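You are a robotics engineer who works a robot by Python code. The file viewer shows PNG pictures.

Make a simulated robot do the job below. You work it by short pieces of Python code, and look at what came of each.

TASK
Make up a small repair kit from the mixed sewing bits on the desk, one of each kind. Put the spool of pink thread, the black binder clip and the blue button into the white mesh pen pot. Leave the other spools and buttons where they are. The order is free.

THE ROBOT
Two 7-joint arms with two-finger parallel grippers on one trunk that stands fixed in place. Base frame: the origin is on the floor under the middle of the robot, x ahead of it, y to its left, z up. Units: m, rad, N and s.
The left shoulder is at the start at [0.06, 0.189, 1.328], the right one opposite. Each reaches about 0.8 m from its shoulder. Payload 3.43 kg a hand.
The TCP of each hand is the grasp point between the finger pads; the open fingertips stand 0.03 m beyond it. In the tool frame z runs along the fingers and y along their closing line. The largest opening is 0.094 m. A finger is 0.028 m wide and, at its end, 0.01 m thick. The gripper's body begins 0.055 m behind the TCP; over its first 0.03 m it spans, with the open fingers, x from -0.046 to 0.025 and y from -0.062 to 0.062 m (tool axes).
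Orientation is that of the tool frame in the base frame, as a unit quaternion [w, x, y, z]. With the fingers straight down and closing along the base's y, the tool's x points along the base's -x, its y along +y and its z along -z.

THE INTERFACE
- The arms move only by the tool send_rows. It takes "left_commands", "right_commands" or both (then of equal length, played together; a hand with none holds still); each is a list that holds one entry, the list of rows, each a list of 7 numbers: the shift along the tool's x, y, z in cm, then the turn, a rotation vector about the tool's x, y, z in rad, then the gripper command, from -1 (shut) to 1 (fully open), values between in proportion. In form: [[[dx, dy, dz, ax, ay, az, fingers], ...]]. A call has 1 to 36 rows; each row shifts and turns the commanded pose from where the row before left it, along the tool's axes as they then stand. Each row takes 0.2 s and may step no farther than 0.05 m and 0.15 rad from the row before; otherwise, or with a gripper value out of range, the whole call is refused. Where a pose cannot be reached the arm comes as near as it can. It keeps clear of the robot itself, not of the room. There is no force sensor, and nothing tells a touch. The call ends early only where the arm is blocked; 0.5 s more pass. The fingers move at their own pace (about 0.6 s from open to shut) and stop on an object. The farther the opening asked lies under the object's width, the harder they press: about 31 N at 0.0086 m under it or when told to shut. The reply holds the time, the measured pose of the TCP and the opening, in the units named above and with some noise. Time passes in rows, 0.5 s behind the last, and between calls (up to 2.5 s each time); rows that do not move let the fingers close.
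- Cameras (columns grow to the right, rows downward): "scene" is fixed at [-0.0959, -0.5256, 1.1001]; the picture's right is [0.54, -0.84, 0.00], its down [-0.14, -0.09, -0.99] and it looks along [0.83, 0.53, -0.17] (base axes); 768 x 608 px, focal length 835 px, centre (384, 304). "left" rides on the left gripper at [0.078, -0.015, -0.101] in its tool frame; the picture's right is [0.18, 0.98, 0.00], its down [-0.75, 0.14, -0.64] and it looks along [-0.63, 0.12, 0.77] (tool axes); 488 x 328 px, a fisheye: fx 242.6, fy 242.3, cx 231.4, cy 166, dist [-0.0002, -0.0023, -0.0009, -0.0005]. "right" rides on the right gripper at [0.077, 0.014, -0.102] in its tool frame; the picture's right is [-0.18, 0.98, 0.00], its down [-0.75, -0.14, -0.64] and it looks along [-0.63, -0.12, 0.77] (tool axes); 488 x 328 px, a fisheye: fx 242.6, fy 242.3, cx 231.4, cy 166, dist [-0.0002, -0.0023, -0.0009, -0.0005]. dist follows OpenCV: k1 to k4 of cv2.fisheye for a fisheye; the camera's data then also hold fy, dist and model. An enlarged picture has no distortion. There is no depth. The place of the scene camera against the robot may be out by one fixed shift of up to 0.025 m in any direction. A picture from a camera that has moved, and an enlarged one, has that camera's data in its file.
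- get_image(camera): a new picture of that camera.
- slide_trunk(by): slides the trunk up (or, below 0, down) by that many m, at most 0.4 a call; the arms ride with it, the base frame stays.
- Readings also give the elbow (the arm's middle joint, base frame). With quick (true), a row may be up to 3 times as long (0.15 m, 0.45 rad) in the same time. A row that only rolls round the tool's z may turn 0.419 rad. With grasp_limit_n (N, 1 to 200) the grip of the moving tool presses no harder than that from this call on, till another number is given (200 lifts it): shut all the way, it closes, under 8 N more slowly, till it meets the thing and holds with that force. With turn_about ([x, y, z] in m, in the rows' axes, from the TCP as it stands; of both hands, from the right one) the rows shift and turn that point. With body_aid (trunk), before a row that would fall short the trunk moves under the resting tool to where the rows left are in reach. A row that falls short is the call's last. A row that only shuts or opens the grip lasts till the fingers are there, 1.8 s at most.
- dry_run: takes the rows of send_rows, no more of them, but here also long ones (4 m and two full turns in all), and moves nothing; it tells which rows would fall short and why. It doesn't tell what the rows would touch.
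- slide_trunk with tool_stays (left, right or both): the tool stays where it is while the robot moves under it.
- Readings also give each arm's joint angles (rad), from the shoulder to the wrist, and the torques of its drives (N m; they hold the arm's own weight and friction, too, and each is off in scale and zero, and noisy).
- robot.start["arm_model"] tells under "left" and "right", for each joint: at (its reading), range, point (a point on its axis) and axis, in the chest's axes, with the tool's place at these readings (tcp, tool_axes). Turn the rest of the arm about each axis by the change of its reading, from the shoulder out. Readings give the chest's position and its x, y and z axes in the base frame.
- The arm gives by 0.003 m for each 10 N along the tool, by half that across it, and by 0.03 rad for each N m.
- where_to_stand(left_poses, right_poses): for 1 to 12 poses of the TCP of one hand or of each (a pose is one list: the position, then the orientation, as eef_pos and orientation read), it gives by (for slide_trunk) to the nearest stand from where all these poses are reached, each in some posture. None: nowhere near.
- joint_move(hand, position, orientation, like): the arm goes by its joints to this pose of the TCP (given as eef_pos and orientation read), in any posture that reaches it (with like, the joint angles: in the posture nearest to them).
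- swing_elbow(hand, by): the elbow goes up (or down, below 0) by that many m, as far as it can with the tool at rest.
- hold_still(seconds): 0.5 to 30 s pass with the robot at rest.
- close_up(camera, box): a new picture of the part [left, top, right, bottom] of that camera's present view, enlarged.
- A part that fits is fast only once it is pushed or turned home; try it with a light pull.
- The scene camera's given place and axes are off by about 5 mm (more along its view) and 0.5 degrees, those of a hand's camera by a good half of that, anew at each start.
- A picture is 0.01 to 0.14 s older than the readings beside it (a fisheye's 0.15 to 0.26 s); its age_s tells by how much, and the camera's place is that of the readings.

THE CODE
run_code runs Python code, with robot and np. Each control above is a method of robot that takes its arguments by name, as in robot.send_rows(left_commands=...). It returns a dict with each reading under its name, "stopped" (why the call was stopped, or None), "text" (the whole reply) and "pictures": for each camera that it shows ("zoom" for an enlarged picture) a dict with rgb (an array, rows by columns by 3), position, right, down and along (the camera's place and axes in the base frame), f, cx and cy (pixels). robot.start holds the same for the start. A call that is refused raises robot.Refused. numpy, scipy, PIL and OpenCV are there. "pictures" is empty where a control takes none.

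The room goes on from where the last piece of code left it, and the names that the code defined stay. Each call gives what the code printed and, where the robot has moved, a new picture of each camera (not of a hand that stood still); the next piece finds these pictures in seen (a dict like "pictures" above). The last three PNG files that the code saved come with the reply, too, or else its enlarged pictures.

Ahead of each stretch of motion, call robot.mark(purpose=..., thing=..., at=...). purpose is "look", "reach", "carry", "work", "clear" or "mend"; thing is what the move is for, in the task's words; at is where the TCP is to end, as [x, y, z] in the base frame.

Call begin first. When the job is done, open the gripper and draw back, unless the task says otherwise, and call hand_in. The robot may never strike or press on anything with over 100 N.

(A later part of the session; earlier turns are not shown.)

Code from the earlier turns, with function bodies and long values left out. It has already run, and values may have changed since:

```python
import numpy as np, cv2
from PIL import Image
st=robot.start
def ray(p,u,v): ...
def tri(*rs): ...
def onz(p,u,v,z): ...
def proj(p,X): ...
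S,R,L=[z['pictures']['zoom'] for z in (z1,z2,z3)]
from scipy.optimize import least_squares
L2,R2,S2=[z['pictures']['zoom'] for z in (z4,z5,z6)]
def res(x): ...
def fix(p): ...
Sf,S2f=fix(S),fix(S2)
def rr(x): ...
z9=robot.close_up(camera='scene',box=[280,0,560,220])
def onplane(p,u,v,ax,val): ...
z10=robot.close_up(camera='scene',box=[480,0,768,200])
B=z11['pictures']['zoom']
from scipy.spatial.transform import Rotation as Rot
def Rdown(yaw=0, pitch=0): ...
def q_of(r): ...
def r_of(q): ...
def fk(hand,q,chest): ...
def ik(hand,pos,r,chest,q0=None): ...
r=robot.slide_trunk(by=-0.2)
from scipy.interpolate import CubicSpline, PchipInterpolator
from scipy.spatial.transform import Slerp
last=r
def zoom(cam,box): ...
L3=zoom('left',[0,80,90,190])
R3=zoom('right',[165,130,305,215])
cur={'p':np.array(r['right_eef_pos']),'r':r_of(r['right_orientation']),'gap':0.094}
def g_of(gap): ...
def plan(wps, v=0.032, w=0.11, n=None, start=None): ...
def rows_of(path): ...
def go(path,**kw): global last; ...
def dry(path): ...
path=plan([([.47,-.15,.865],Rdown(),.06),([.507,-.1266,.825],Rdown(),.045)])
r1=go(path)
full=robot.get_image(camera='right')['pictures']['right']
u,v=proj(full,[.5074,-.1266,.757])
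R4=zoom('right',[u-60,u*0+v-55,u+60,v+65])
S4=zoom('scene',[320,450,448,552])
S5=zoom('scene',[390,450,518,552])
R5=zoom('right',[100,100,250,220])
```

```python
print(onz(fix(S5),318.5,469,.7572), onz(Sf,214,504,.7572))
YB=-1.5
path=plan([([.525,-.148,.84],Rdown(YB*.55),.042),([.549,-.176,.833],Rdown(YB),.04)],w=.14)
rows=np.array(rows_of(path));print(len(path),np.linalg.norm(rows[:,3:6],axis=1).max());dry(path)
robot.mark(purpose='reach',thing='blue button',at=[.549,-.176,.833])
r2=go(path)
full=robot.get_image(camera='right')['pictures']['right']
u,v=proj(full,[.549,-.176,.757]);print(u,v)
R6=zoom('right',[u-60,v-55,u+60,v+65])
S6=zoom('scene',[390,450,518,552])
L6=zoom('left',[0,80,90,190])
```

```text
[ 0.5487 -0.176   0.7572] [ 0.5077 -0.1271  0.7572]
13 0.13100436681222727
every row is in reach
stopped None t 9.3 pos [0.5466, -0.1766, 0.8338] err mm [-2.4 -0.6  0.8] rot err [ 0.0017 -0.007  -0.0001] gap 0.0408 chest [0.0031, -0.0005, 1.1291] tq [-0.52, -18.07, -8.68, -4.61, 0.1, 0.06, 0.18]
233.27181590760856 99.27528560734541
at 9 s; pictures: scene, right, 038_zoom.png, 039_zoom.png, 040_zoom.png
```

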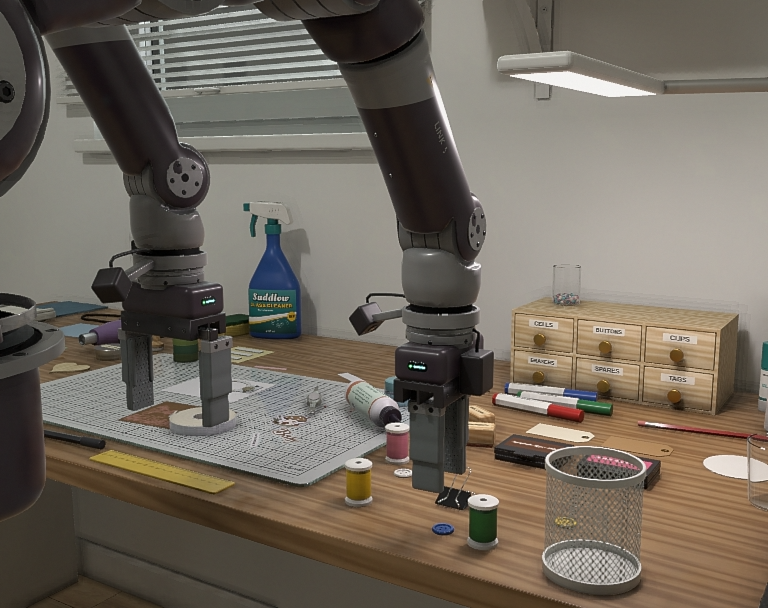

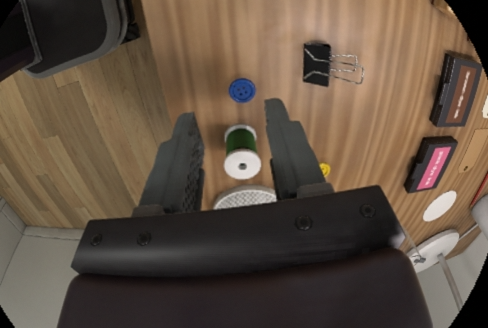

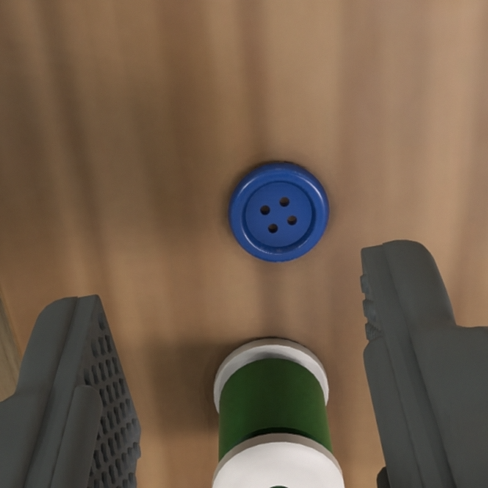

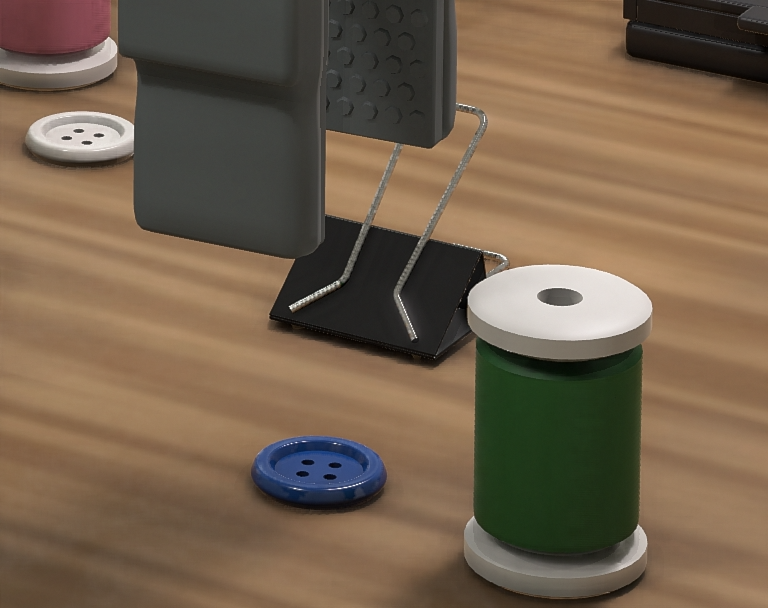

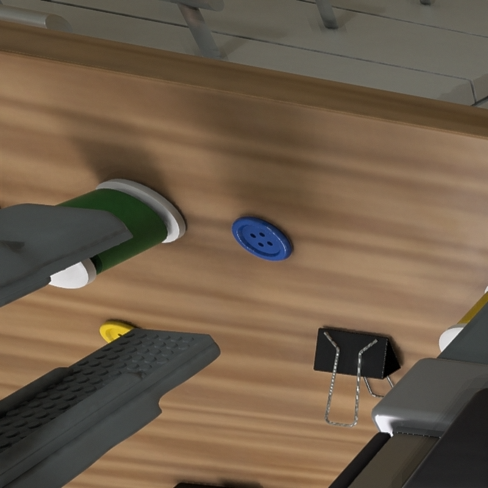

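```python
R7=zoom('right',[290,25,375,105]); R8=zoom('right',[200,115,282,197]); R9=zoom('right',[255,80,315,140])
print(r2['right_eef_pos'],r2['right_orientation'])
```

```text
[0.5466, -0.1766, 0.8338] [0.002, 0.682, 0.732, 0.003]
at 9 s; pictures: 042_zoom.png, 043_zoom.png, 044_zoom.png
```

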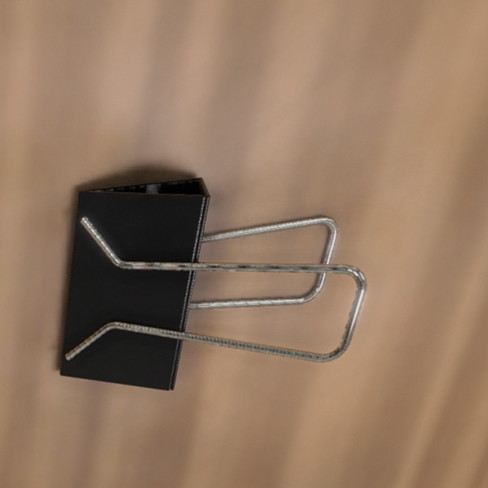

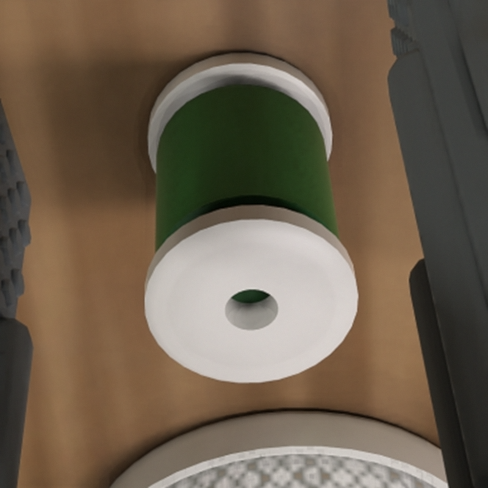

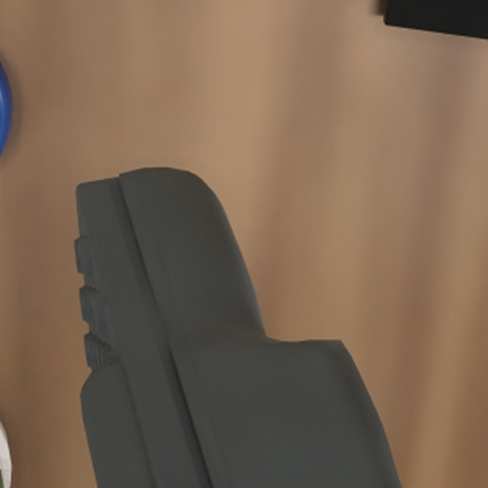

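```python
def cam_axes(p):return np.array([p['right'],p['down'],p['along']]).T
def corr(p,c):
    q=dict(p);M=cam_axes(p);q['position']=p['position']+M@c[:3];M2=M@Rot.from_rotvec(c[3:]).as_matrix()
    q['right'],q['down'],q['along']=M2.T;return q
F0=z9['pictures']['zoom']
OBS={'blue0':[('r',R2,305.5,103),('l',L,369.5,227.5),('s',S,214,504),('l',L3,345.5,169.5)],
'blue':[('r',R6,278.5,215),('s',S6,318.5,469),('l',L6,261,239.5)],
'green':[('r',R2,59,295.5),('l',L,274.5,253),('s',S6,560,297),('l',L3,37,257),('r',R5,124,337),('r',R8,251,309)],
'ybtn':[('r',R,210,311.5),('l',L,274.5,297.5),('s',S2,256,329),('l',L3,128,338)],
'pink':[('l',L2,347,335.5),('s',S,298,99)],
'yel':[('l',L2,280,123),('s',S,150,237)],
'clip_fr':[('r',R2,185,341),('l',L2,114,122),('s',S6,434,357),('r',R7,61,375),('l',L3,319,327),('r',R5,361,339)],
'clip_fl':[('r',R2,268,329),('l',L2,177,134),('s',S6,270,317),('r',R7,79,192),('l',L3,388,337),('r',R5,451,327)],
'clip_tr':[('r',R2,191,396),('l',L2,108,162),('s',S6,483,251),('r',R7,172,390),('l',L3,314,369)],
'clip_tl':[('r',R2,274,384),('l',L2,172,173),('s',S6,318,214),('r',R7,208,196),('l',L3,384,378)],
'wire_top':[('r',R2,240,455),('l',L2,133,215),('s',S6,453,104),('r',R7,356,315),('l',L3,341,424)],
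}
# finger corners: (cam,pic,u,v,reading,sx,sy)
FO=[('r',R4,97,276,r1,1,-1),('r',R4,389,224,r1,1,1),('r',R6,98,295,r2,1,-1),('r',R6,361,248,r2,1,1),('r',R4,140,411,r1,-1,-1),('r',R6,141,430,r2,-1,-1),
('s',S4,132,249,r1,1,1),('s',S4,230,195,r1,-1,1),('s',S4,388,317,r1,1,-1),('s',S6,433,148,r2,-1,1),('s',F0,174,545,st,1,1),('s',F0,236,541,st,-1,1),('s',F0,524,554,st,1,-1)]
def bundle():
    global CC,PT,FG
    nm=list(OBS)
    def rs(x,show=False):
        C={'r':x[:6],'l':x[6:12],'s':x[12:18]};w,dl,zt=x[18:21];out=[]
        def one(c,p,u,v,X,tag):
            o,d=ray(corr(p,C[c]),u,v);dist=np.linalg.norm(X-o);e=np.cross(X-o,d)
            if show:print(tag,c,round(np.linalg.norm(e)*1000,2),end=' | ')
            return e/(0.0003+dist*(0.0002 if c=='s' else 0.0012))
        for i,n in enumerate(nm):
            for c,p,u,v in OBS[n]:out+=list(one(c,p,u,v,x[21+3*i:24+3*i],n))
        for c,p,u,v,rd,sx,sy in FO:
            X=np.array(rd['right_eef_pos'])+r_of(rd['right_orientation']).apply([sx*w,sy*(rd['right_finger_gap']/2+dl),zt])
            out+=list(one(c,p,u,v,X,'fing'))
        for c in 'rl':out+=list(C[c][:3]/.003)+list(C[c][3:]/.005)
        out+=list(C['s'][:3]/.015)+list(C['s'][3:]/.009)+[(w-.014)/.001,(dl-.001)/.001,(zt-.03)/.0005]
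        return np.array(out)
    x0=np.r_[np.zeros(18),.014,.001,.03,np.concatenate([tri(*[ray(*a[1:]) for a in OBS[n]])[0] for n in nm])]
    s=least_squares(rs,x0,x_scale=.001,loss='soft_l1');rs(s.x,True);print()
    CC={'r':s.x[:6],'l':s.x[6:12],'s':s.x[12:18]};FG=s.x[18:21];PT={n:s.x[21+3*i:24+3*i] for i,n in enumerate(nm)}
    print(CC,FG)
    for n in nm:print(n,PT[n])
bundle()
def drop(p,c,X,rad,u,v):
    # height of the bottom front edge of an upright cylinder at X
    o,d=ray(corr(p,CC[c]),u,v);h=np.linalg.norm(X[:2]-o[:2])-rad
    return (o+d*h/np.linalg.norm(d[:2]))[2]
print('green bottom',drop(S6,'s',PT['green'],.0138,553,597),'btn bottom',drop(S6,'s',PT['blue'],.0095,317,508),'btn top',drop(S6,'s',PT['blue'],.009,317,486))
```

```text
blue0 r 0.46 | blue0 l 0.71 | blue0 s 0.27 | blue0 l 0.22 | blue r 0.41 | blue s 0.17 | blue l 0.33 | green r 0.11 | green l 0.16 | green s 0.09 | green l 0.23 | green r 0.38 | green r 0.25 | ybtn r 0.33 | ybtn l 0.25 | ybtn s 0.15 | ybtn l 0.65 | pink l 0.37 | pink s 0.11 | yel l 0.16 | yel s 0.05 | clip_fr r 0.21 | clip_fr l 0.23 | clip_fr s 0.07 | clip_fr r 0.08 | clip_fr l 0.17 | clip_fr r 0.16 | clip_fl r 0.48 | clip_fl l 0.43 | clip_fl s 0.34 | clip_fl r 0.24 | clip_fl l 0.06 | clip_fl r 0.26 | clip_tr r 0.29 | clip_tr l 0.41 | clip_tr s 0.03 | clip_tr r 0.15 | clip_tr l 0.13 | clip_tl r 0.17 | clip_tl l 0.17 | clip_tl s 0.04 | clip_tl r 0.1 | clip_tl l 0.26 | wire_top r 0.72 | wire_top l 0.24 | wire_top s 0.19 | wire_top r 0.12 | wire_top l 0.14 | fing r 1.64 | fing r 1.5 | fing r 0.59 | fing r 0.68 | fing r 1.28 | fing r 0.5 | fing s 0.34 | fing s 0.25 | fing s 0.44 | fing s 0.78 | fing s 0.21 | fing s 0.07 | fing s 0.18 | 
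{'r': array([-0.0023,  0.002 ,  0.0034, -0.0023,  0.0038,  0.0034]), 'l': array([ 0.0023,  0.0041, -0.0027, -0.0015,  0.0067, -0.0008]), 's': array([-0.0066,  0.0054, -0.0056, -0.0023,  0.006 ,  0.0015])} [0.0137 0.0009 0.0301]
blue0 [ 0.5135 -0.1263  0.7515]
blue [ 0.5552 -0.176   0.7513]
green [ 0.5496 -0.2201  0.7922]
ybtn [ 0.63   -0.2697  0.7519]
pink [ 0.6943 -0.0416  0.7908]
yel [ 0.57   -0.0702  0.7916]
clip_fr [ 0.605  -0.1716  0.7506]
clip_fl [ 0.6057 -0.1395  0.7502]
clip_tr [ 0.6224 -0.1719  0.7634]
clip_tl [ 0.6231 -0.1397  0.7629]
wire_top [ 0.6428 -0.1559  0.7799]
green bottom 0.7501055423145192 btn bottom 0.7491355596649494 btn top 0.7525838234097629
at 9 s; pictures: none, as the robot has not moved
```

```python
p0=st['pictures']['right'];Rt=Rdown().as_matrix()
R0=r_of(st['right_orientation']).as_matrix()
MT=R0.T@(p0['position']-np.array(st['right_eef_pos']));MR=R0.T@cam_axes(p0);print(MT)
def tcp_of(p):
    Rm=Rot.from_matrix(cam_axes(p)@MR.T);return p['position']-Rm.apply(MT),Rm
def rd_of(ps,gap):
    T=[tcp_of(p) for p in ps]
    return {'right_eef_pos':np.mean([t[0] for t in T],0),'right_orientation':q_of(Rot.concatenate([t[1] for t in T]).mean()),'right_finger_gap':gap}
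for p in (R4,R5,R6,R7,R8,R9):
    t,rm=tcp_of(p);print(t,(rm*Rdown().inv()).as_rotvec())
ra=rd_of([R4,R5],.0451);rb=rd_of([R6,R7,R8,R9],.0405)
FO=[(c,p,u,v,ra if rd is r1 else rb if rd is r2 else rd,sx,sy) for c,p,u,v,rd,sx,sy in FO]
bundle()
print('green bottom',drop(S6,'s',PT['green'],.0138,553,597),'btn bottom',drop(S6,'s',PT['blue'],.0095,317,508),'btn top',drop(S6,'s',PT['blue'],.009,317,486))
```

```text
[ 0.0776  0.0133 -0.1009]
[ 0.5059 -0.1258  0.8247] [ 0.0041 -0.0015 -0.0018]
[ 0.5059 -0.1258  0.8247] [ 0.0041 -0.0015 -0.0018]
[ 0.5479 -0.175   0.8338] [ 0.0042  0.001  -1.5015]
[ 0.5479 -0.175   0.8338] [ 0.0042  0.001  -1.5015]
[ 0.5479 -0.175   0.8338] [ 0.0042  0.001  -1.5015]
[ 0.5479 -0.175   0.8338] [ 0.0042  0.001  -1.5015]
blue0 r 0.08 | blue0 l 0.6 | blue0 s 0.17 | blue0 l 0.05 | blue r 0.12 | blue s 0.14 | blue l 0.33 | green r 0.22 | green l 0.07 | green s 0.26 | green l 0.15 | green r 0.46 | green r 0.41 | ybtn r 0.68 | ybtn l 0.34 | ybtn s 0.09 | ybtn l 0.53 | pink l 0.17 | pink s 0.05 | yel l 0.19 | yel s 0.06 | clip_fr r 0.16 | clip_fr l 0.26 | clip_fr s 0.2 | clip_fr r 0.37 | clip_fr l 0.15 | clip_fr r 0.59 | clip_fl r 0.45 | clip_fl l 0.51 | clip_fl s 0.28 | clip_fl r 0.19 | clip_fl l 0.01 | clip_fl r 0.8 | clip_tr r 0.29 | clip_tr l 0.4 | clip_tr s 0.1 | clip_tr r 0.08 | clip_tr l 0.12 | clip_tl r 0.14 | clip_tl l 0.11 | clip_tl s 0.05 | clip_tl r 0.17 | clip_tl l 0.33 | wire_top r 0.65 | wire_top l 0.29 | wire_top s 0.14 | wire_top r 0.17 | wire_top l 0.03 | fing r 0.22 | fing r 0.3 | fing r 0.33 | fing r 0.19 | fing r 0.01 | fing r 0.29 | fing s 0.51 | fing s 0.33 | fing s 0.23 | fing s 0.58 | fing s 0.3 | fing s 0.22 | fing s 0.2 | 
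{'r': array([-0.0012,  0.0004,  0.0023, -0.008 ,  0.0048, -0.002 ]), 'l': array([ 0.0033,  0.0048, -0.0027, -0.0016,  0.0077, -0.0017]), 's': array([-0.0057,  0.0075, -0.0064,  0.0015,  0.0039,  0.0028])} [0.0137 0.001  0.03  ]
blue0 [ 0.514  -0.125   0.7519]
blue [ 0.5561 -0.1747  0.7516]
green [ 0.5505 -0.219   0.7923]
ybtn [ 0.631  -0.2682  0.7521]
pink [ 0.6945 -0.04    0.792 ]
yel [ 0.5704 -0.0687  0.7924]
clip_fr [ 0.6057 -0.1702  0.751 ]
clip_fl [ 0.6062 -0.1381  0.7507]
clip_tr [ 0.6232 -0.1704  0.7639]
clip_tl [ 0.6236 -0.1382  0.7635]
wire_top [ 0.6434 -0.1543  0.7805]
green bottom 0.7501796780107819 btn bottom 0.7493482464193668 btn top 0.7527981456237778
at 9 s; pictures: none, as the robot has not moved
```

```python
robot.mark(purpose='reach',thing='blue button',at=[.556,-.175,.7803])
path=plan([([.5562,-.175,.80],Rdown(YB),.036),([.5563,-.175,.7803],Rdown(YB),.034)],n=5)
r3=go(path)
R10=zoom('right',[180,70,290,180]);S10=zoom('scene',[390,450,518,552]);L10=zoom('left',[0,80,90,190])
print(tcp_of(R10)[0],(tcp_of(R10)[1]*Rdown(YB).inv()).as_rotvec())
print(tri(ray(corr(S6,CC['s']),318.5,469),ray(corr(R6,CC['r']),278.5,215)), proj(corr(R10,CC['r']),PT['blue']))
```

```text
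stopped None t 10.8 pos [0.5554, -0.1755, 0.7803] err mm [-0.9 -0.5  0. ] rot err [ 0.0027  0.0029 -0.0001] gap 0.0337 chest [0.0031, -0.0004, 1.1291] tq [-0.31, -19.36, -7.64, -4.06, 0.24, 0.21, 0.07]
[ 0.557  -0.175   0.7805] [ 0.0041  0.0058 -0.0028]
(array([ 0.5562, -0.1746,  0.7515]), [0.0001, 0.0001]) [229.2038 260.8233]
at 11 s; pictures: scene, right, 046_zoom.png, 047_zoom.png, 048_zoom.png
```

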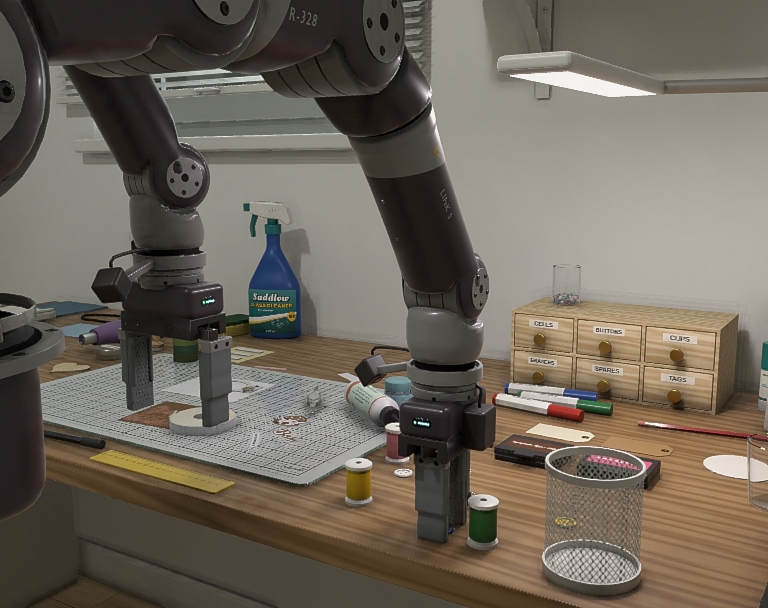

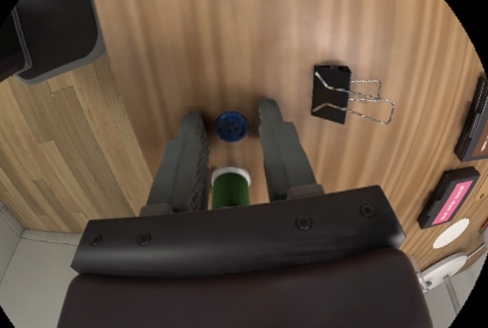

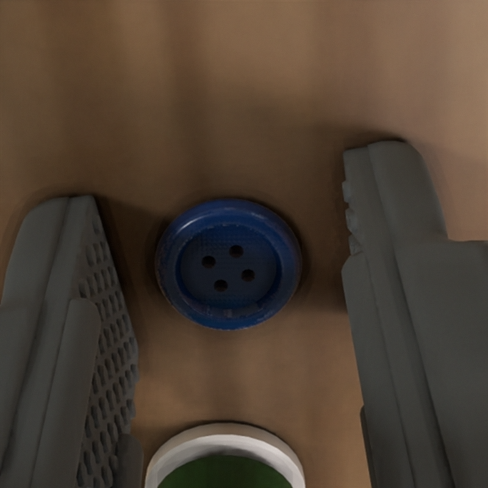

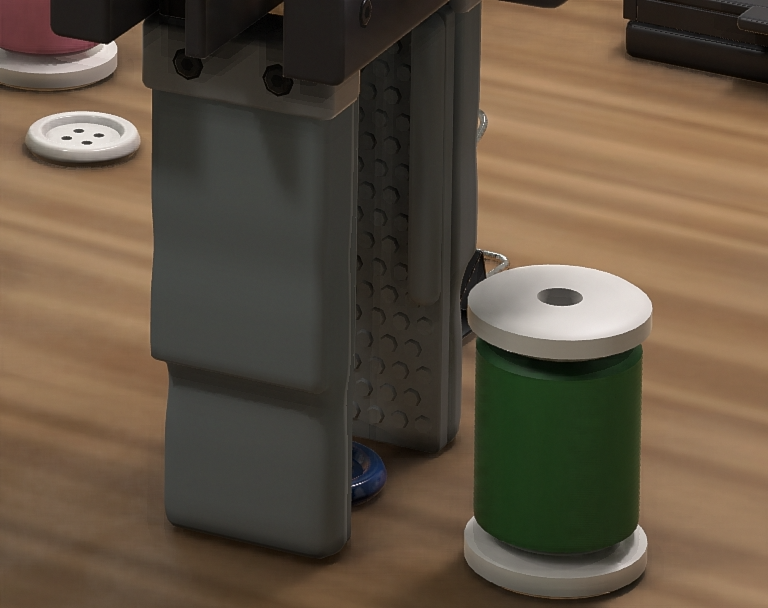

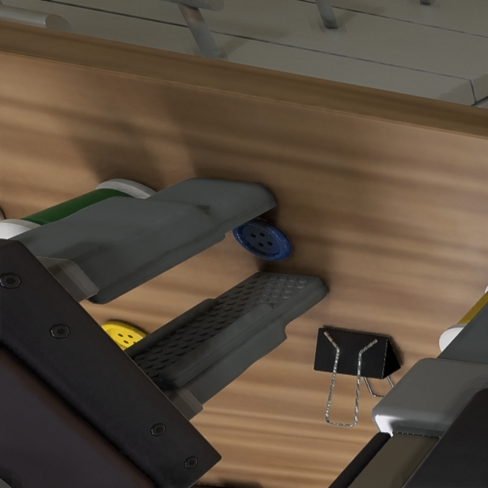

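```python
rc=rd_of([R10],.0337)
OBS['blue'].append(('r',R10,228,268))
FO+=[('s',S10,440,453,rc,-1,1),('r',R10,93,195,rc,1,-1),('r',R10,343,151,rc,1,1),('l',L10,259,272,rc,-1,1),('l',L10,320,277,rc,1,1)]
bundle()
print('green bottom',drop(S6,'s',PT['green'],.0138,553,597),'btn bottom',drop(S6,'s',PT['blue'],.0095,317,508),'btn top',drop(S6,'s',PT['blue'],.009,317,486))
print('tip',tri(ray(corr(S10,CC['s']),440,453),ray(corr(L10,CC['l']),259,272)))
```

```text
blue0 r 0.22 | blue0 l 0.67 | blue0 s 0.15 | blue0 l 0.15 | blue r 0.56 | blue s 0.25 | blue l 0.26 | blue r 0.55 | green r 0.21 | green l 0.28 | green s 0.17 | green l 0.21 | green r 0.35 | green r 0.44 | ybtn r 0.57 | ybtn l 0.24 | ybtn s 0.1 | ybtn l 0.57 | pink l 0.2 | pink s 0.06 | yel l 0.22 | yel s 0.07 | clip_fr r 0.17 | clip_fr l 0.24 | clip_fr s 0.19 | clip_fr r 0.39 | clip_fr l 0.19 | clip_fr r 0.7 | clip_fl r 0.33 | clip_fl l 0.45 | clip_fl s 0.28 | clip_fl r 0.13 | clip_fl l 0.18 | clip_fl r 0.94 | clip_tr r 0.41 | clip_tr l 0.41 | clip_tr s 0.08 | clip_tr r 0.2 | clip_tr l 0.15 | clip_tl r 0.03 | clip_tl l 0.11 | clip_tl s 0.05 | clip_tl r 0.11 | clip_tl l 0.24 | wire_top r 0.81 | wire_top l 0.27 | wire_top s 0.14 | wire_top r 0.22 | wire_top l 0.09 | fing r 0.21 | fing r 0.31 | fing r 0.33 | fing r 0.16 | fing r 0.15 | fing r 0.45 | fing s 0.56 | fing s 0.44 | fing s 0.31 | fing s 0.42 | fing s 0.38 | fing s 0.23 | fing s 0.19 | fing s 0.71 | fing r 0.13 | fing r 0.25 | fing l 1.16 | fing l 0.83 | 
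{'r': array([-0.0011,  0.0005,  0.0025, -0.0077,  0.0042, -0.0009]), 'l': array([ 0.0029,  0.0046, -0.0036, -0.0021,  0.0085, -0.0021]), 's': array([-0.0052,  0.0081, -0.0068,  0.0024,  0.0031,  0.0015])} [0.0136 0.001  0.0301]
blue0 [ 0.5137 -0.1254  0.7522]
blue [ 0.5559 -0.1751  0.7521]
green [ 0.5504 -0.2192  0.7925]
ybtn [ 0.6307 -0.2684  0.7526]
pink [ 0.6942 -0.0401  0.7924]
yel [ 0.5701 -0.069   0.7926]
clip_fr [ 0.6056 -0.1703  0.7513]
clip_fl [ 0.6061 -0.1383  0.751 ]
clip_tr [ 0.623  -0.1706  0.7643]
clip_tl [ 0.6235 -0.1384  0.7639]
wire_top [ 0.6432 -0.1545  0.7809]
green bottom 0.7504738365736113 btn bottom 0.7497197652171338 btn top 0.7531670341350302
tip (array([ 0.5762, -0.1864,  0.7498]), [0.0003, 0.0003])
at 11 s; pictures: none, as the robot has not moved
```

```python
robot.mark(purpose='reach',thing='blue button',at=[.556,-.175,.7803])
r4=go([(cur['p'],cur['r'],0.0)],grasp_limit_n=15)
R11=zoom('right',[180,70,290,180])
S11=zoom('scene',[530,430,658,532]);S12=zoom('scene',[530,506,658,608])
```

```text
stopped None t 12.0 pos [0.5557, -0.1758, 0.7803] err mm [-0.6 -0.8  0. ] rot err [ 0.0015 -0.0014 -0.0001] gap 0.0207 chest [0.0032, -0.0003, 1.1291] tq [-0.2, -18.67, -8.08, -4.55, 0.21, -0.01, 0.14]
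at 12 s; pictures: scene, right, 051_zoom.png, 052_zoom.png, 053_zoom.png
```

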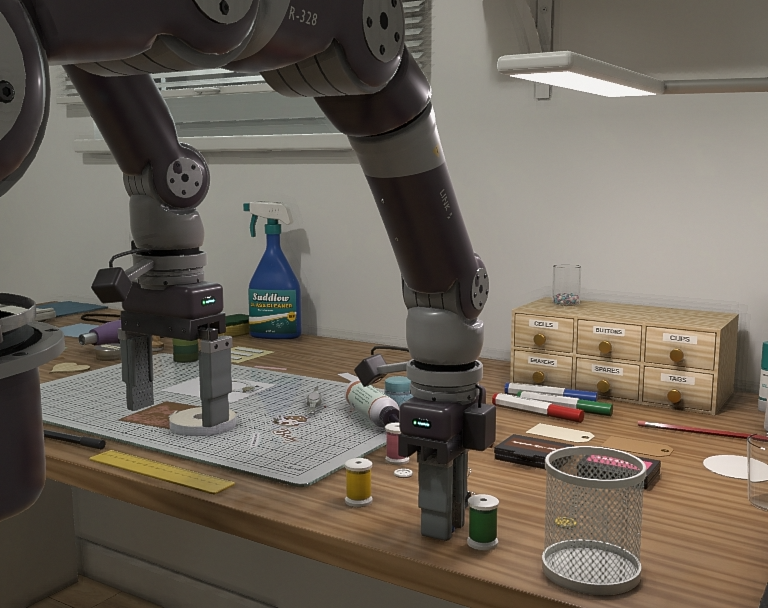

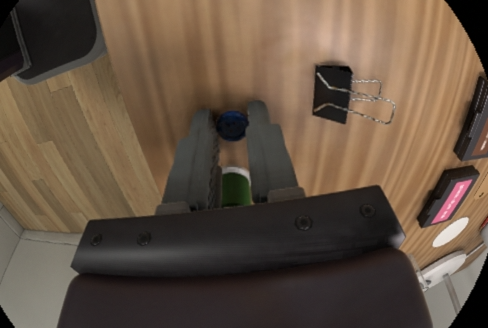

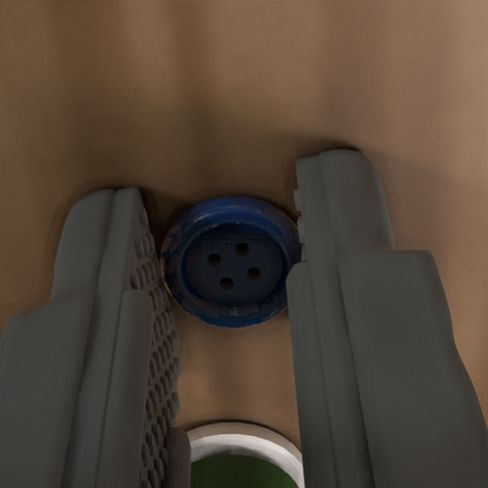

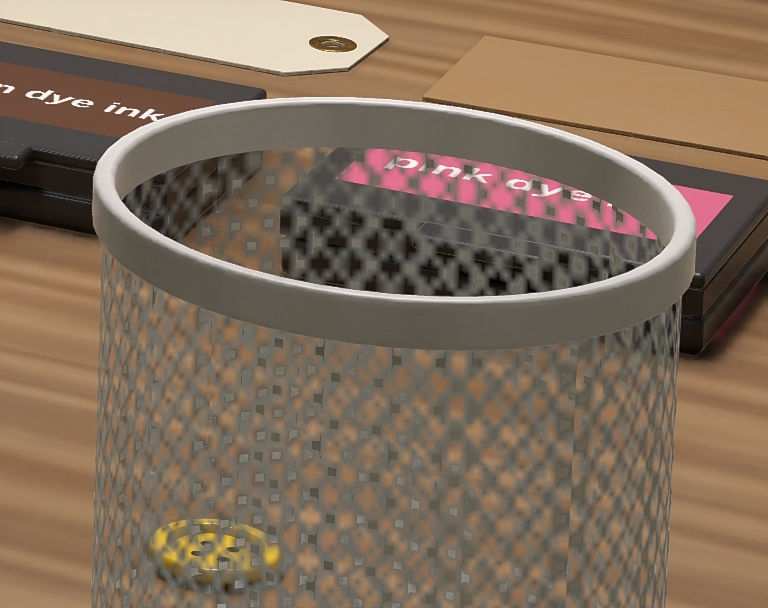

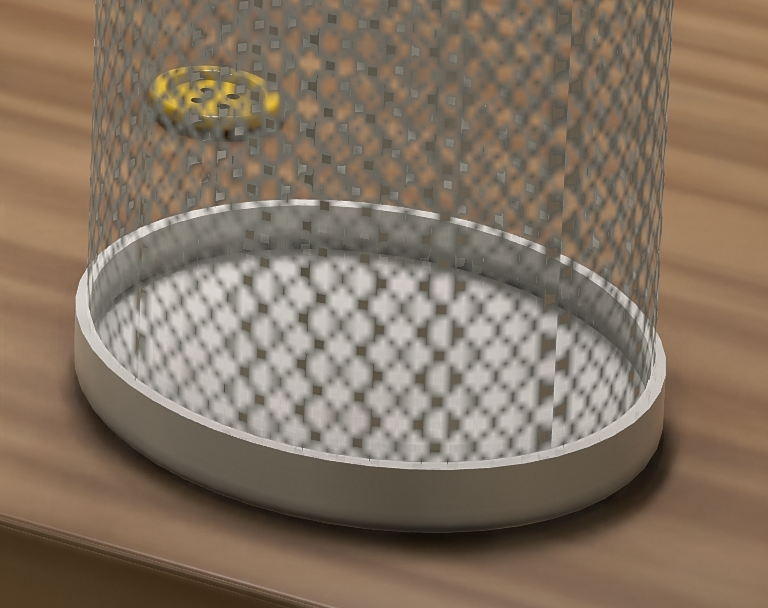

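```python
c11,c12=corr(S11,CC['s']),corr(S12,CC['s'])
def tang(p,u,v,c):
    o,d=ray(p,u,v);d2=d[:2]/np.linalg.norm(d[:2]);e=c-o[:2];return abs(d2[0]*e[1]-d2[1]*e[0])
def rr(x):
    c=x[:2];zr,ri,ro,rb_=x[2:];o=[]
    for a in [(110,437),(250,510),(430,533),(600,497)]:o.append(np.linalg.norm(onz(c12,*a,.7503)[:2]-c)-rb_)
    for a in [(75,330),(665,400)]:o.append(tang(c12,*a,c)-rb_)
    for a in [(93,195),(696,250)]:o.append(tang(c11,*a,c)-ro)
    for a in [(115,181),(675,226)]:o.append(tang(c11,*a,c)-ri)
    for a in [(430,295),(250,270),(350,105),(550,133)]:o.append((np.linalg.norm(onz(c11,*a,zr)[:2]-c)-ri-.001)*.5)
    for a in [(54.5,305),(182,305),(118,360),(118,255)]:o.append((np.linalg.norm(onz(corr(R,CC['r']),*a,zr)[:2]-c)-ro)*.5)
    return np.array(o)*1000
s3=least_squares(rr,[.55,-.318,.847,.038,.04,.041]);print(s3.x,s3.fun.round(1))
POT=s3.x[:2];ZR=s3.x[2]
A=corr(z10['pictures']['zoom'],CC['s']);print('pole',onz(corr(B,CC['l']),210,162,.77))
for zz in (1.16,1.165,1.17):
    a1,a2=[onz(A,*a,zz+.007)[:2] for a in [(495,232),(768,226)]]
    print(zz,[onz(A,*a,zz)[:2] for a in [(240,192),(485,252),(50,197)]],'arm at pole y',a1+(a2-a1)*(-.57-a1[1])/(a2[1]-a1[1]))
```

```text
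[ 0.5508 -0.3198  0.8474  0.0377  0.0412  0.0406] [ 0.4  0.7 -0.5 -1.1 -0.1  0.6 -0.5 -0.1 -0.   0.5 -0.5 -0.1 -0.5  0.1
  0.   0.2  0.1  0.9]
pole [ 1.0068 -0.5703  0.77  ]
1.16 [array([ 0.5056, -0.3029]), array([ 0.7498, -0.3082]), array([ 0.4891, -0.2533])] arm at pole y [ 0.8348 -0.57  ]
1.165 [array([ 0.5513, -0.2863]), array([ 0.8139, -0.2919]), array([ 0.5336, -0.2329])] arm at pole y [ 0.8976 -0.57  ]
1.17 [array([ 0.5971, -0.2696]), array([ 0.8779, -0.2757]), array([ 0.5781, -0.2125])] arm at pole y [ 0.9603 -0.57  ]
at 12 s; pictures: none, as the robot has not moved
```

```python
Y1=-.7
path=plan([([.556,-.175,.835],Rdown(YB),0),([.550,-.222,.892],Rdown(-1.2),0),([.551,-.32,.892],Rdown(Y1),0)],w=.12)
print(len(path));print(np.array([p[0] for p in path]));dry(path)
robot.mark(purpose='carry',thing='blue button',at=[.551,-.32,.892])
r5=go(path)
R12=zoom('right',[140,40,330,215]);S13=zoom('scene',[510,380,680,515])
print(tcp_of(R12)[0])
```

```text
11
[[ 0.5563 -0.175   0.7958]
 [ 0.5561 -0.175   0.8243]
 [ 0.5553 -0.1783  0.8497]
 [ 0.5524 -0.1954  0.8757]
 [ 0.5501 -0.2172  0.8912]
 [ 0.55   -0.2361  0.892 ]
 [ 0.5501 -0.2557  0.892 ]
 [ 0.5502 -0.2764  0.892 ]
 [ 0.5505 -0.2982  0.892 ]
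 [ 0.5508 -0.313   0.892 ]
 [ 0.551  -0.32    0.892 ]]
every row is in reach
stopped None t 14.7 pos [0.5497, -0.3211, 0.8912] err mm [-1.3 -1.1 -0.8] rot err [0.0007 0.0019 0.0021] gap 0.0207 chest [0.003, -0.0009, 1.1291] tq [-0.32, -18.11, -8.46, -5.29, 0.23, 0.07, 0.1]
[ 0.5504 -0.3198  0.8922]
at 15 s; pictures: scene, right, 057_zoom.png, 058_zoom.png
```

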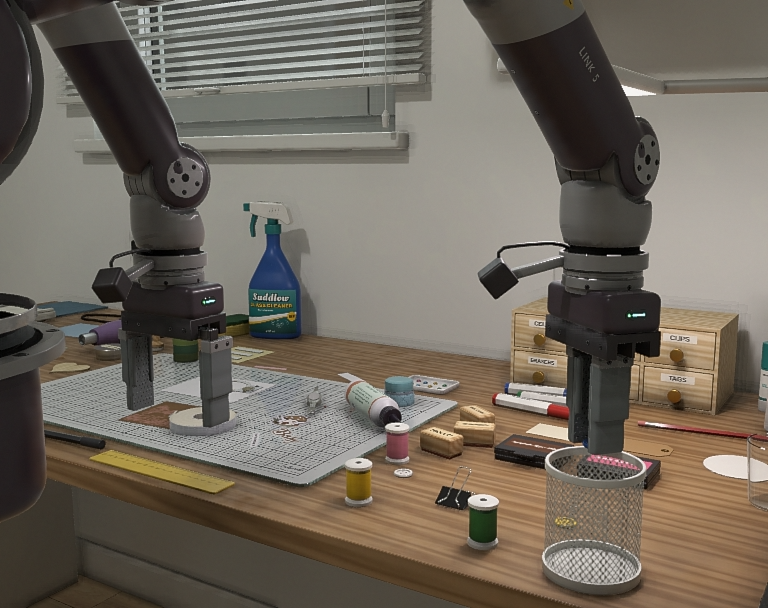

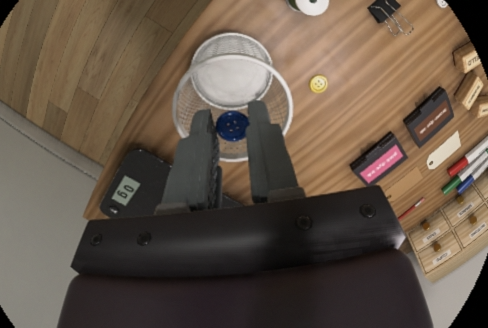

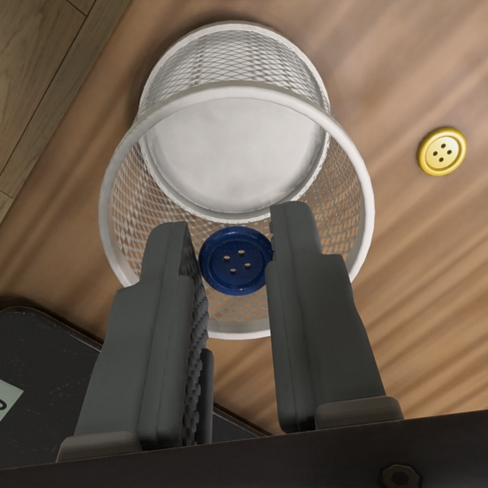

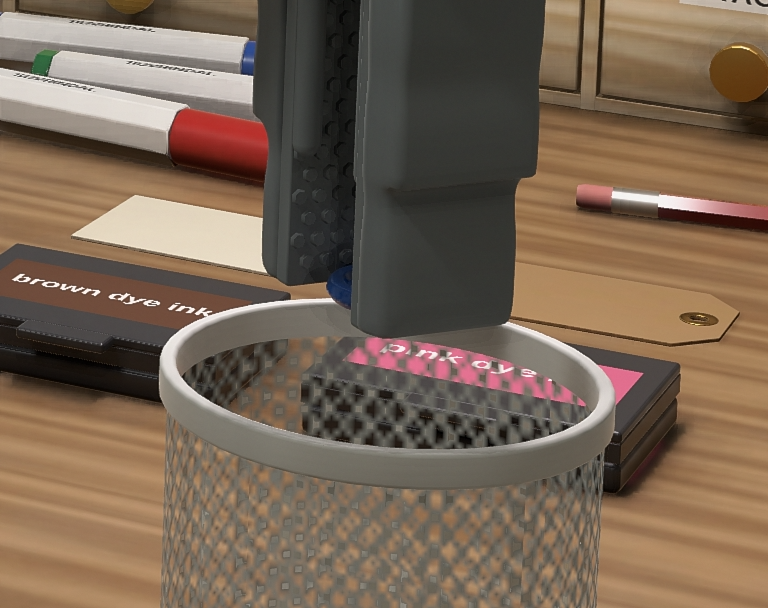

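```python
cR=corr(R12,CC['r']);cS=corr(S13,CC['s'])
def rr2(x):
    c=x[:2];zr,ro=x[2:];o=[]
    for a in [(98,212),(375,205),(235,81),(240,340),(135,122),(335,120),(120,282),(355,275)]:o.append(np.linalg.norm(onz(cR,*a,zr-.001)[:2]-c)-ro)
    for a in [(93,195),(696,250)]:o.append(tang(c11,*a,c)-ro)
    for a in [(430,295),(250,270),(350,105),(550,133)]:o.append((np.linalg.norm(onz(c11,*a,zr)[:2]-c)-ro+.0025)*.5)
    return np.array(o)*1000
s4=least_squares(rr2,[.55,-.318,.847,.041]);print(s4.x,s4.fun.round(1))
print([round(float(np.linalg.norm(onz(cR,*a,s4.x[2]-.001)[:2]-s4.x[:2])),4) for a in [(108,212),(365,205)]])
assert np.linalg.norm(s4.x[:2]-POT)<.003
POT=(POT+s4.x[:2])/2;print(POT)
robot.mark(purpose='carry',thing='blue button',at=[*POT,.806])
r6=go(plan([([*POT,.806],Rdown(Y1),0)],n=5))
R13=zoom('right',[130,50,340,230]);S14=zoom('scene',[490,420,700,600])
print(tcp_of(R13)[0])
```

```text
[ 0.5503 -0.32    0.8477  0.0413] [-0.3  0.1  0.6  0.7  0.3  0.2  0.  -0.2 -0.6 -0.2 -0.4 -0.1 -0.6  0. ]
[0.0381, 0.0385]
[ 0.5506 -0.3199]
stopped None t 16.1 pos [0.55, -0.3213, 0.8051] err mm [-0.5534 -1.366  -0.9   ] rot err [0.0026 0.0012 0.0021] gap 0.0207 chest [0.0032, -0.0009, 1.1291] tq [-0.36, -19.86, -7.97, -4.36, 0.18, -0.01, 0.14]
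[ 0.5508 -0.3194  0.8059]
at 16 s; pictures: scene, right, 061_zoom.png, 062_zoom.png
```

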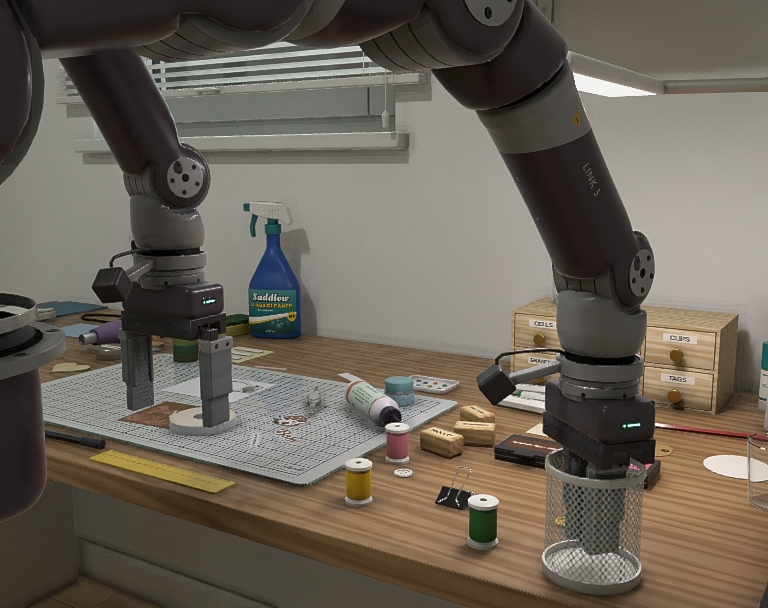

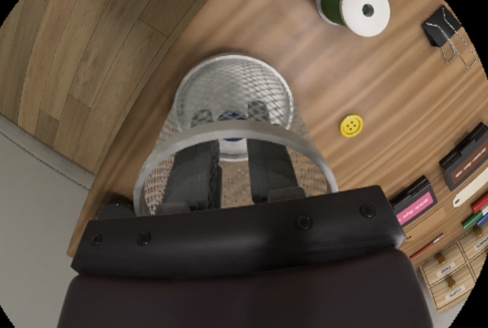

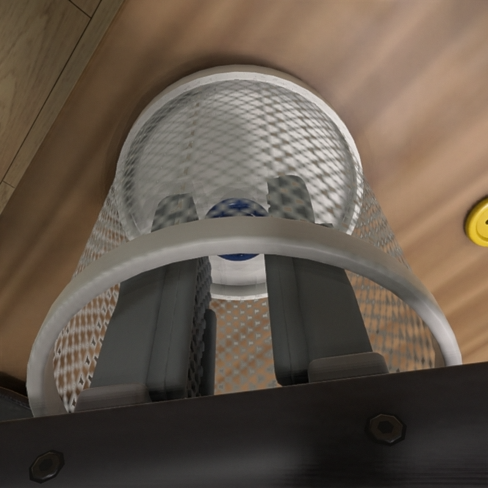

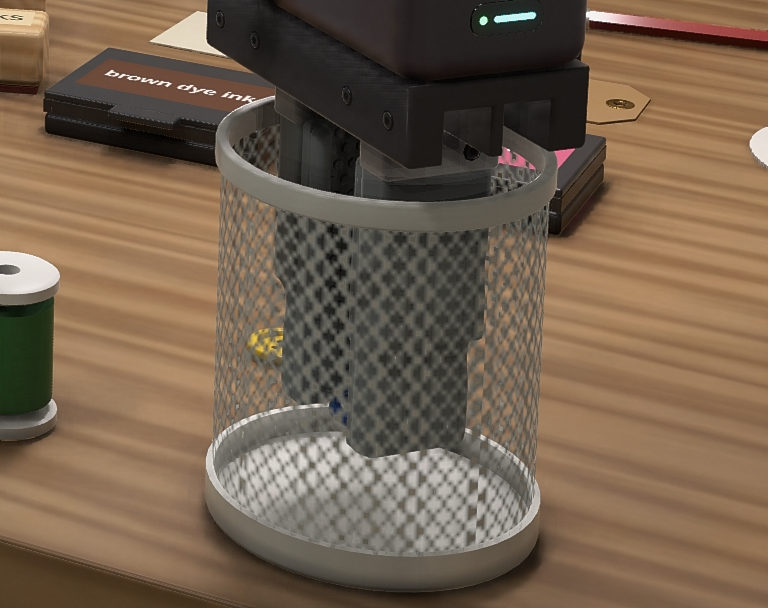

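```python
robot.mark(purpose='clear',thing='blue button',at=[*POT,.89])
p_=cur['p'].copy()
path=[(p_,cur['r'],.026),(p_,cur['r'],.026)]+plan([([*POT,.89],Rdown(Y1),.026)],n=4,start=dict(p=p_,r=cur['r'],gap=.026))
r7=go(path)
R14=zoom('right',[150,15,320,175]);S15=zoom('scene',[510,420,700,608]);S16=zoom('scene',[390,450,518,552])
```

```text
stopped None t 18.0 pos [0.5497, -0.3214, 0.8896] err mm [-0.8534 -1.466  -0.4   ] rot err [ 0.0044  0.0005 -0.0004] gap 0.0259 chest [0.0031, -0.0009, 1.1291] tq [-0.58, -17.83, -8.55, -5.43, 0.14, 0.11, 0.1]
at 18 s; pictures: scene, right, 065_zoom.png, 066_zoom.png, 067_zoom.png
```

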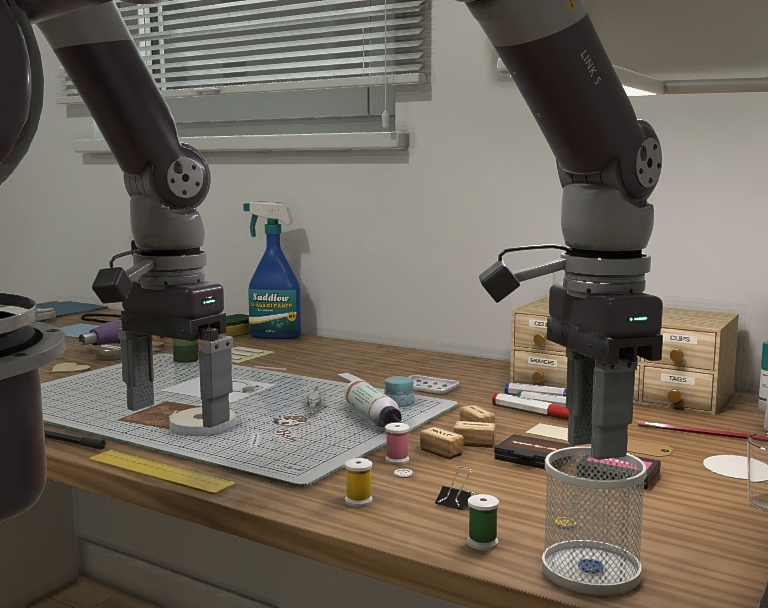

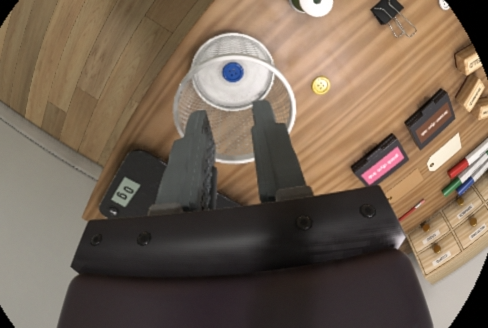

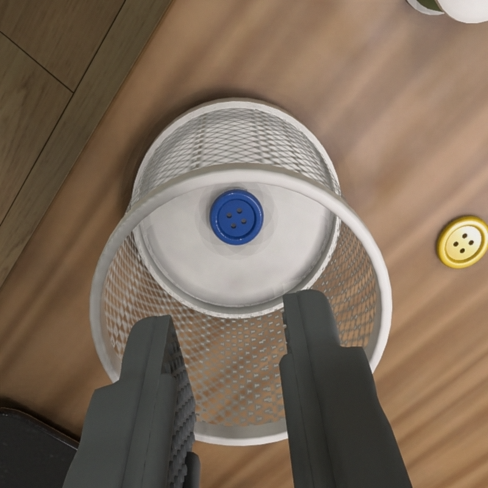

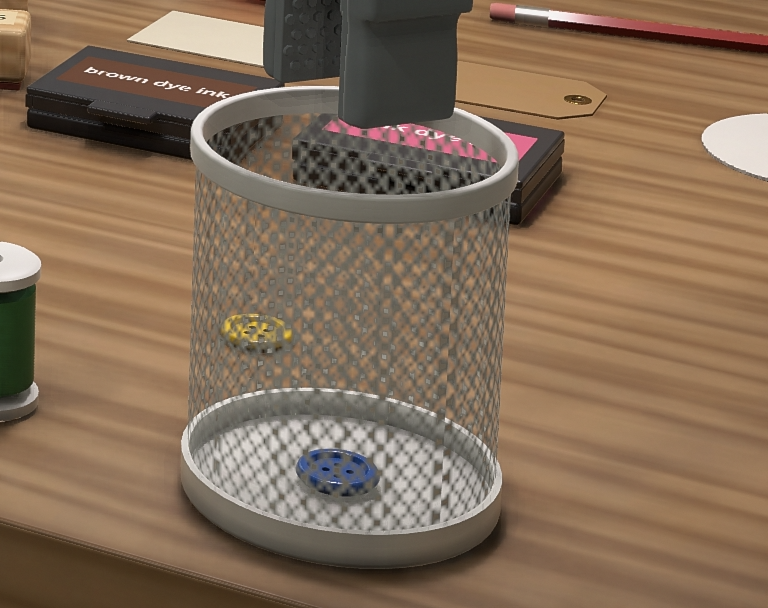

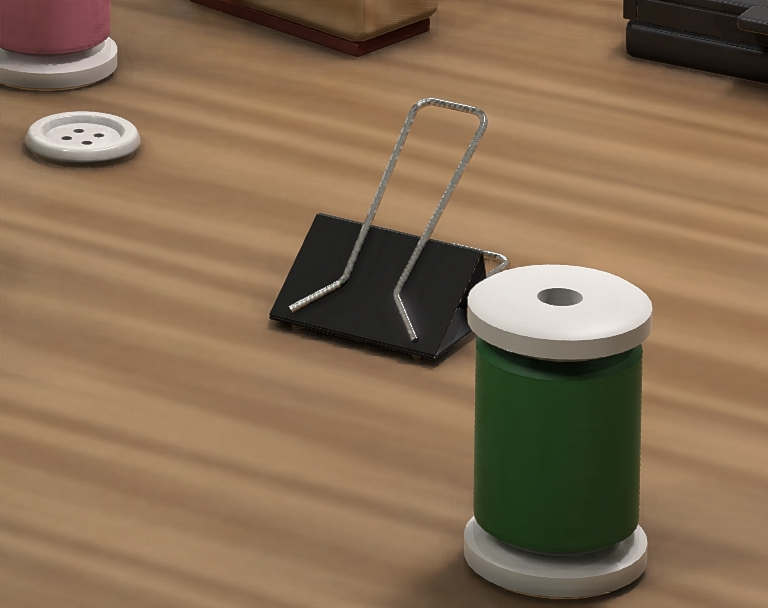

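```python
print('lower wire end',onz(corr(R7,CC['r']),326,258,.751),'btn in pot',tri(ray(corr(R14,CC['r']),236.5,217),ray(corr(S15,CC['s']),337,469)))
RC=Rdown(-.016,.15);zc=RC.apply([0,0,1])
TIPC=np.array([.6215,-.1545,.7535]);GC=TIPC-.03*zc;PC=GC-.045*zc
path=plan([([.572,-.255,.888],Rdown(-.42,.06),.038),(PC,RC,.052)])
print(len(path),PC);print(np.array([p[0] for p in path]));dry(path+plan([(GC,RC,.05)],start=dict(p=PC,r=RC,gap=.05)))
robot.mark(purpose='reach',thing='black binder clip',at=list(PC))
r8=go(path)
R15=zoom('right',[170,55,290,175]);S17=zoom('scene',[390,430,518,532])
cR=corr(R15,CC['r']);print(tcp_of(R15)[0],{n:proj(cR,PT[n]) for n in PT if 'clip' in n})
```

```text
lower wire end [ 0.6523 -0.1543  0.751 ] btn in pot (array([ 0.5506, -0.3201,  0.7564]), [0.0003, 0.0003])
9 [ 0.6103 -0.1543  0.8277]
[[ 0.5539 -0.3093  0.8899]
 [ 0.5608 -0.2878  0.8895]
 [ 0.5682 -0.266   0.8886]
 [ 0.5759 -0.244   0.8865]
 [ 0.5841 -0.2216  0.8784]
 [ 0.5926 -0.1991  0.8648]
 [ 0.6015 -0.1763  0.847 ]
 [ 0.6075 -0.1613  0.834 ]
 [ 0.6103 -0.1543  0.8277]]
every row is in reach
stopped None t 20.3 pos [0.6091, -0.1538, 0.8277] err mm [-1.1936  0.5207  0.0422] rot err [-0.0029 -0.0001  0.0017] gap 0.052 chest [0.0032, -0.0003, 1.1291] tq [-0.57, -19.73, -8.54, -4.72, 0.17, -0.23, 0.14]
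[ 0.6087 -0.1529  0.8284] {'clip_fr': array([154.8339, 130.4246]), 'clip_fl': array([316.439 ,  99.6979]), 'clip_tr': array([174.4421, 242.2998]), 'clip_tl': array([332.9151, 214.0759])}
at 20 s; pictures: scene, right, 071_zoom.png, 072_zoom.png
```

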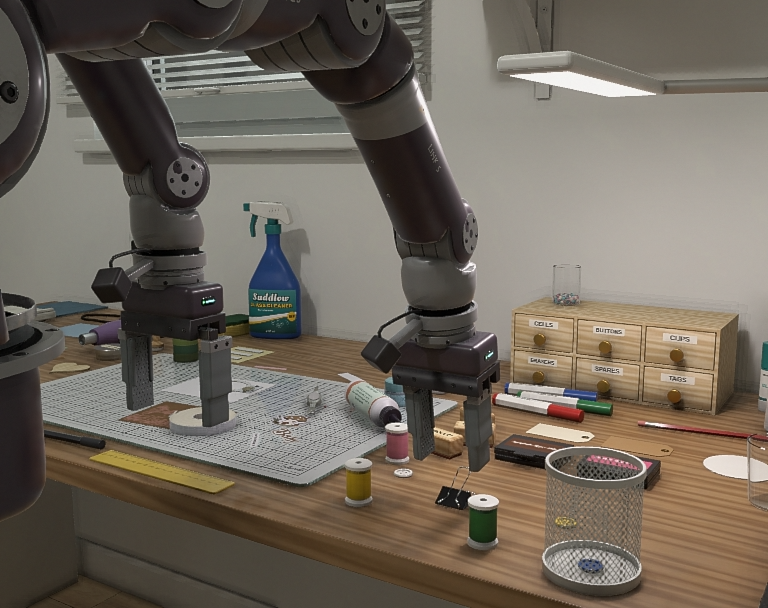

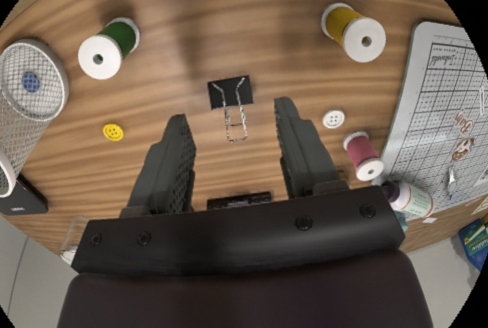

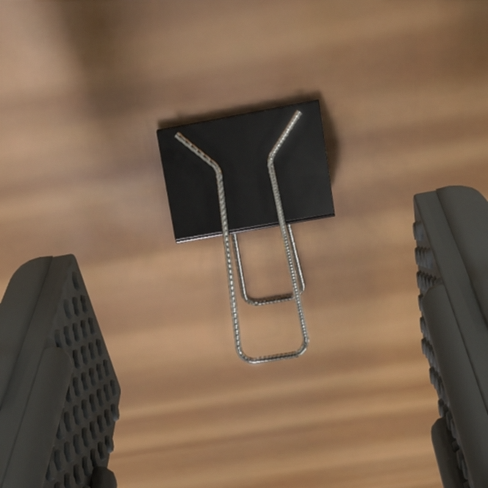

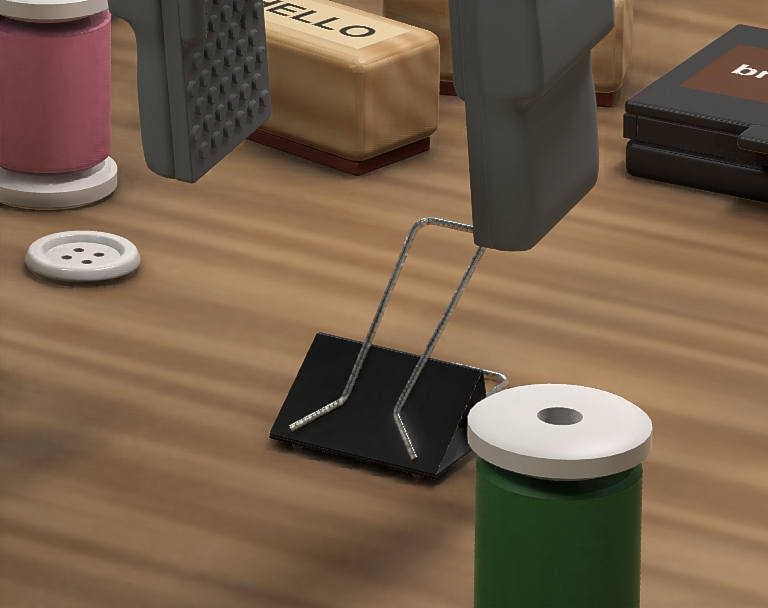

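```python
R16=zoom('right',[315,100,410,195])
TIPC=np.array([.6238,-.155,.7535]);GC=TIPC-.03*zc
robot.mark(purpose='reach',thing='black binder clip',at=list(GC))
path=plan([(GC,RC,.048)],n=4)+[(GC,RC,.048),(GC,RC,0.)]
r9=go(path,grasp_limit_n=15)
R17=zoom('right',[165,70,305,210]);S18=zoom('scene',[390,430,518,532])
print(tcp_of(R17)[0])
```

```text
stopped None t 22.4 pos [0.6179, -0.1548, 0.7827] err mm [-1.4174  0.1283 -0.4631] rot err [-0.0008 -0.0002 -0.0001] gap 0.0314 chest [0.0033, -0.0003, 1.1291] tq [-0.01, -19.58, -8.66, -5.22, 0.2, -0.04, 0.09]
[ 0.6182 -0.1529  0.7828]
at 22 s; pictures: scene, right, 074_zoom.png, 076_zoom.png, 077_zoom.png
```

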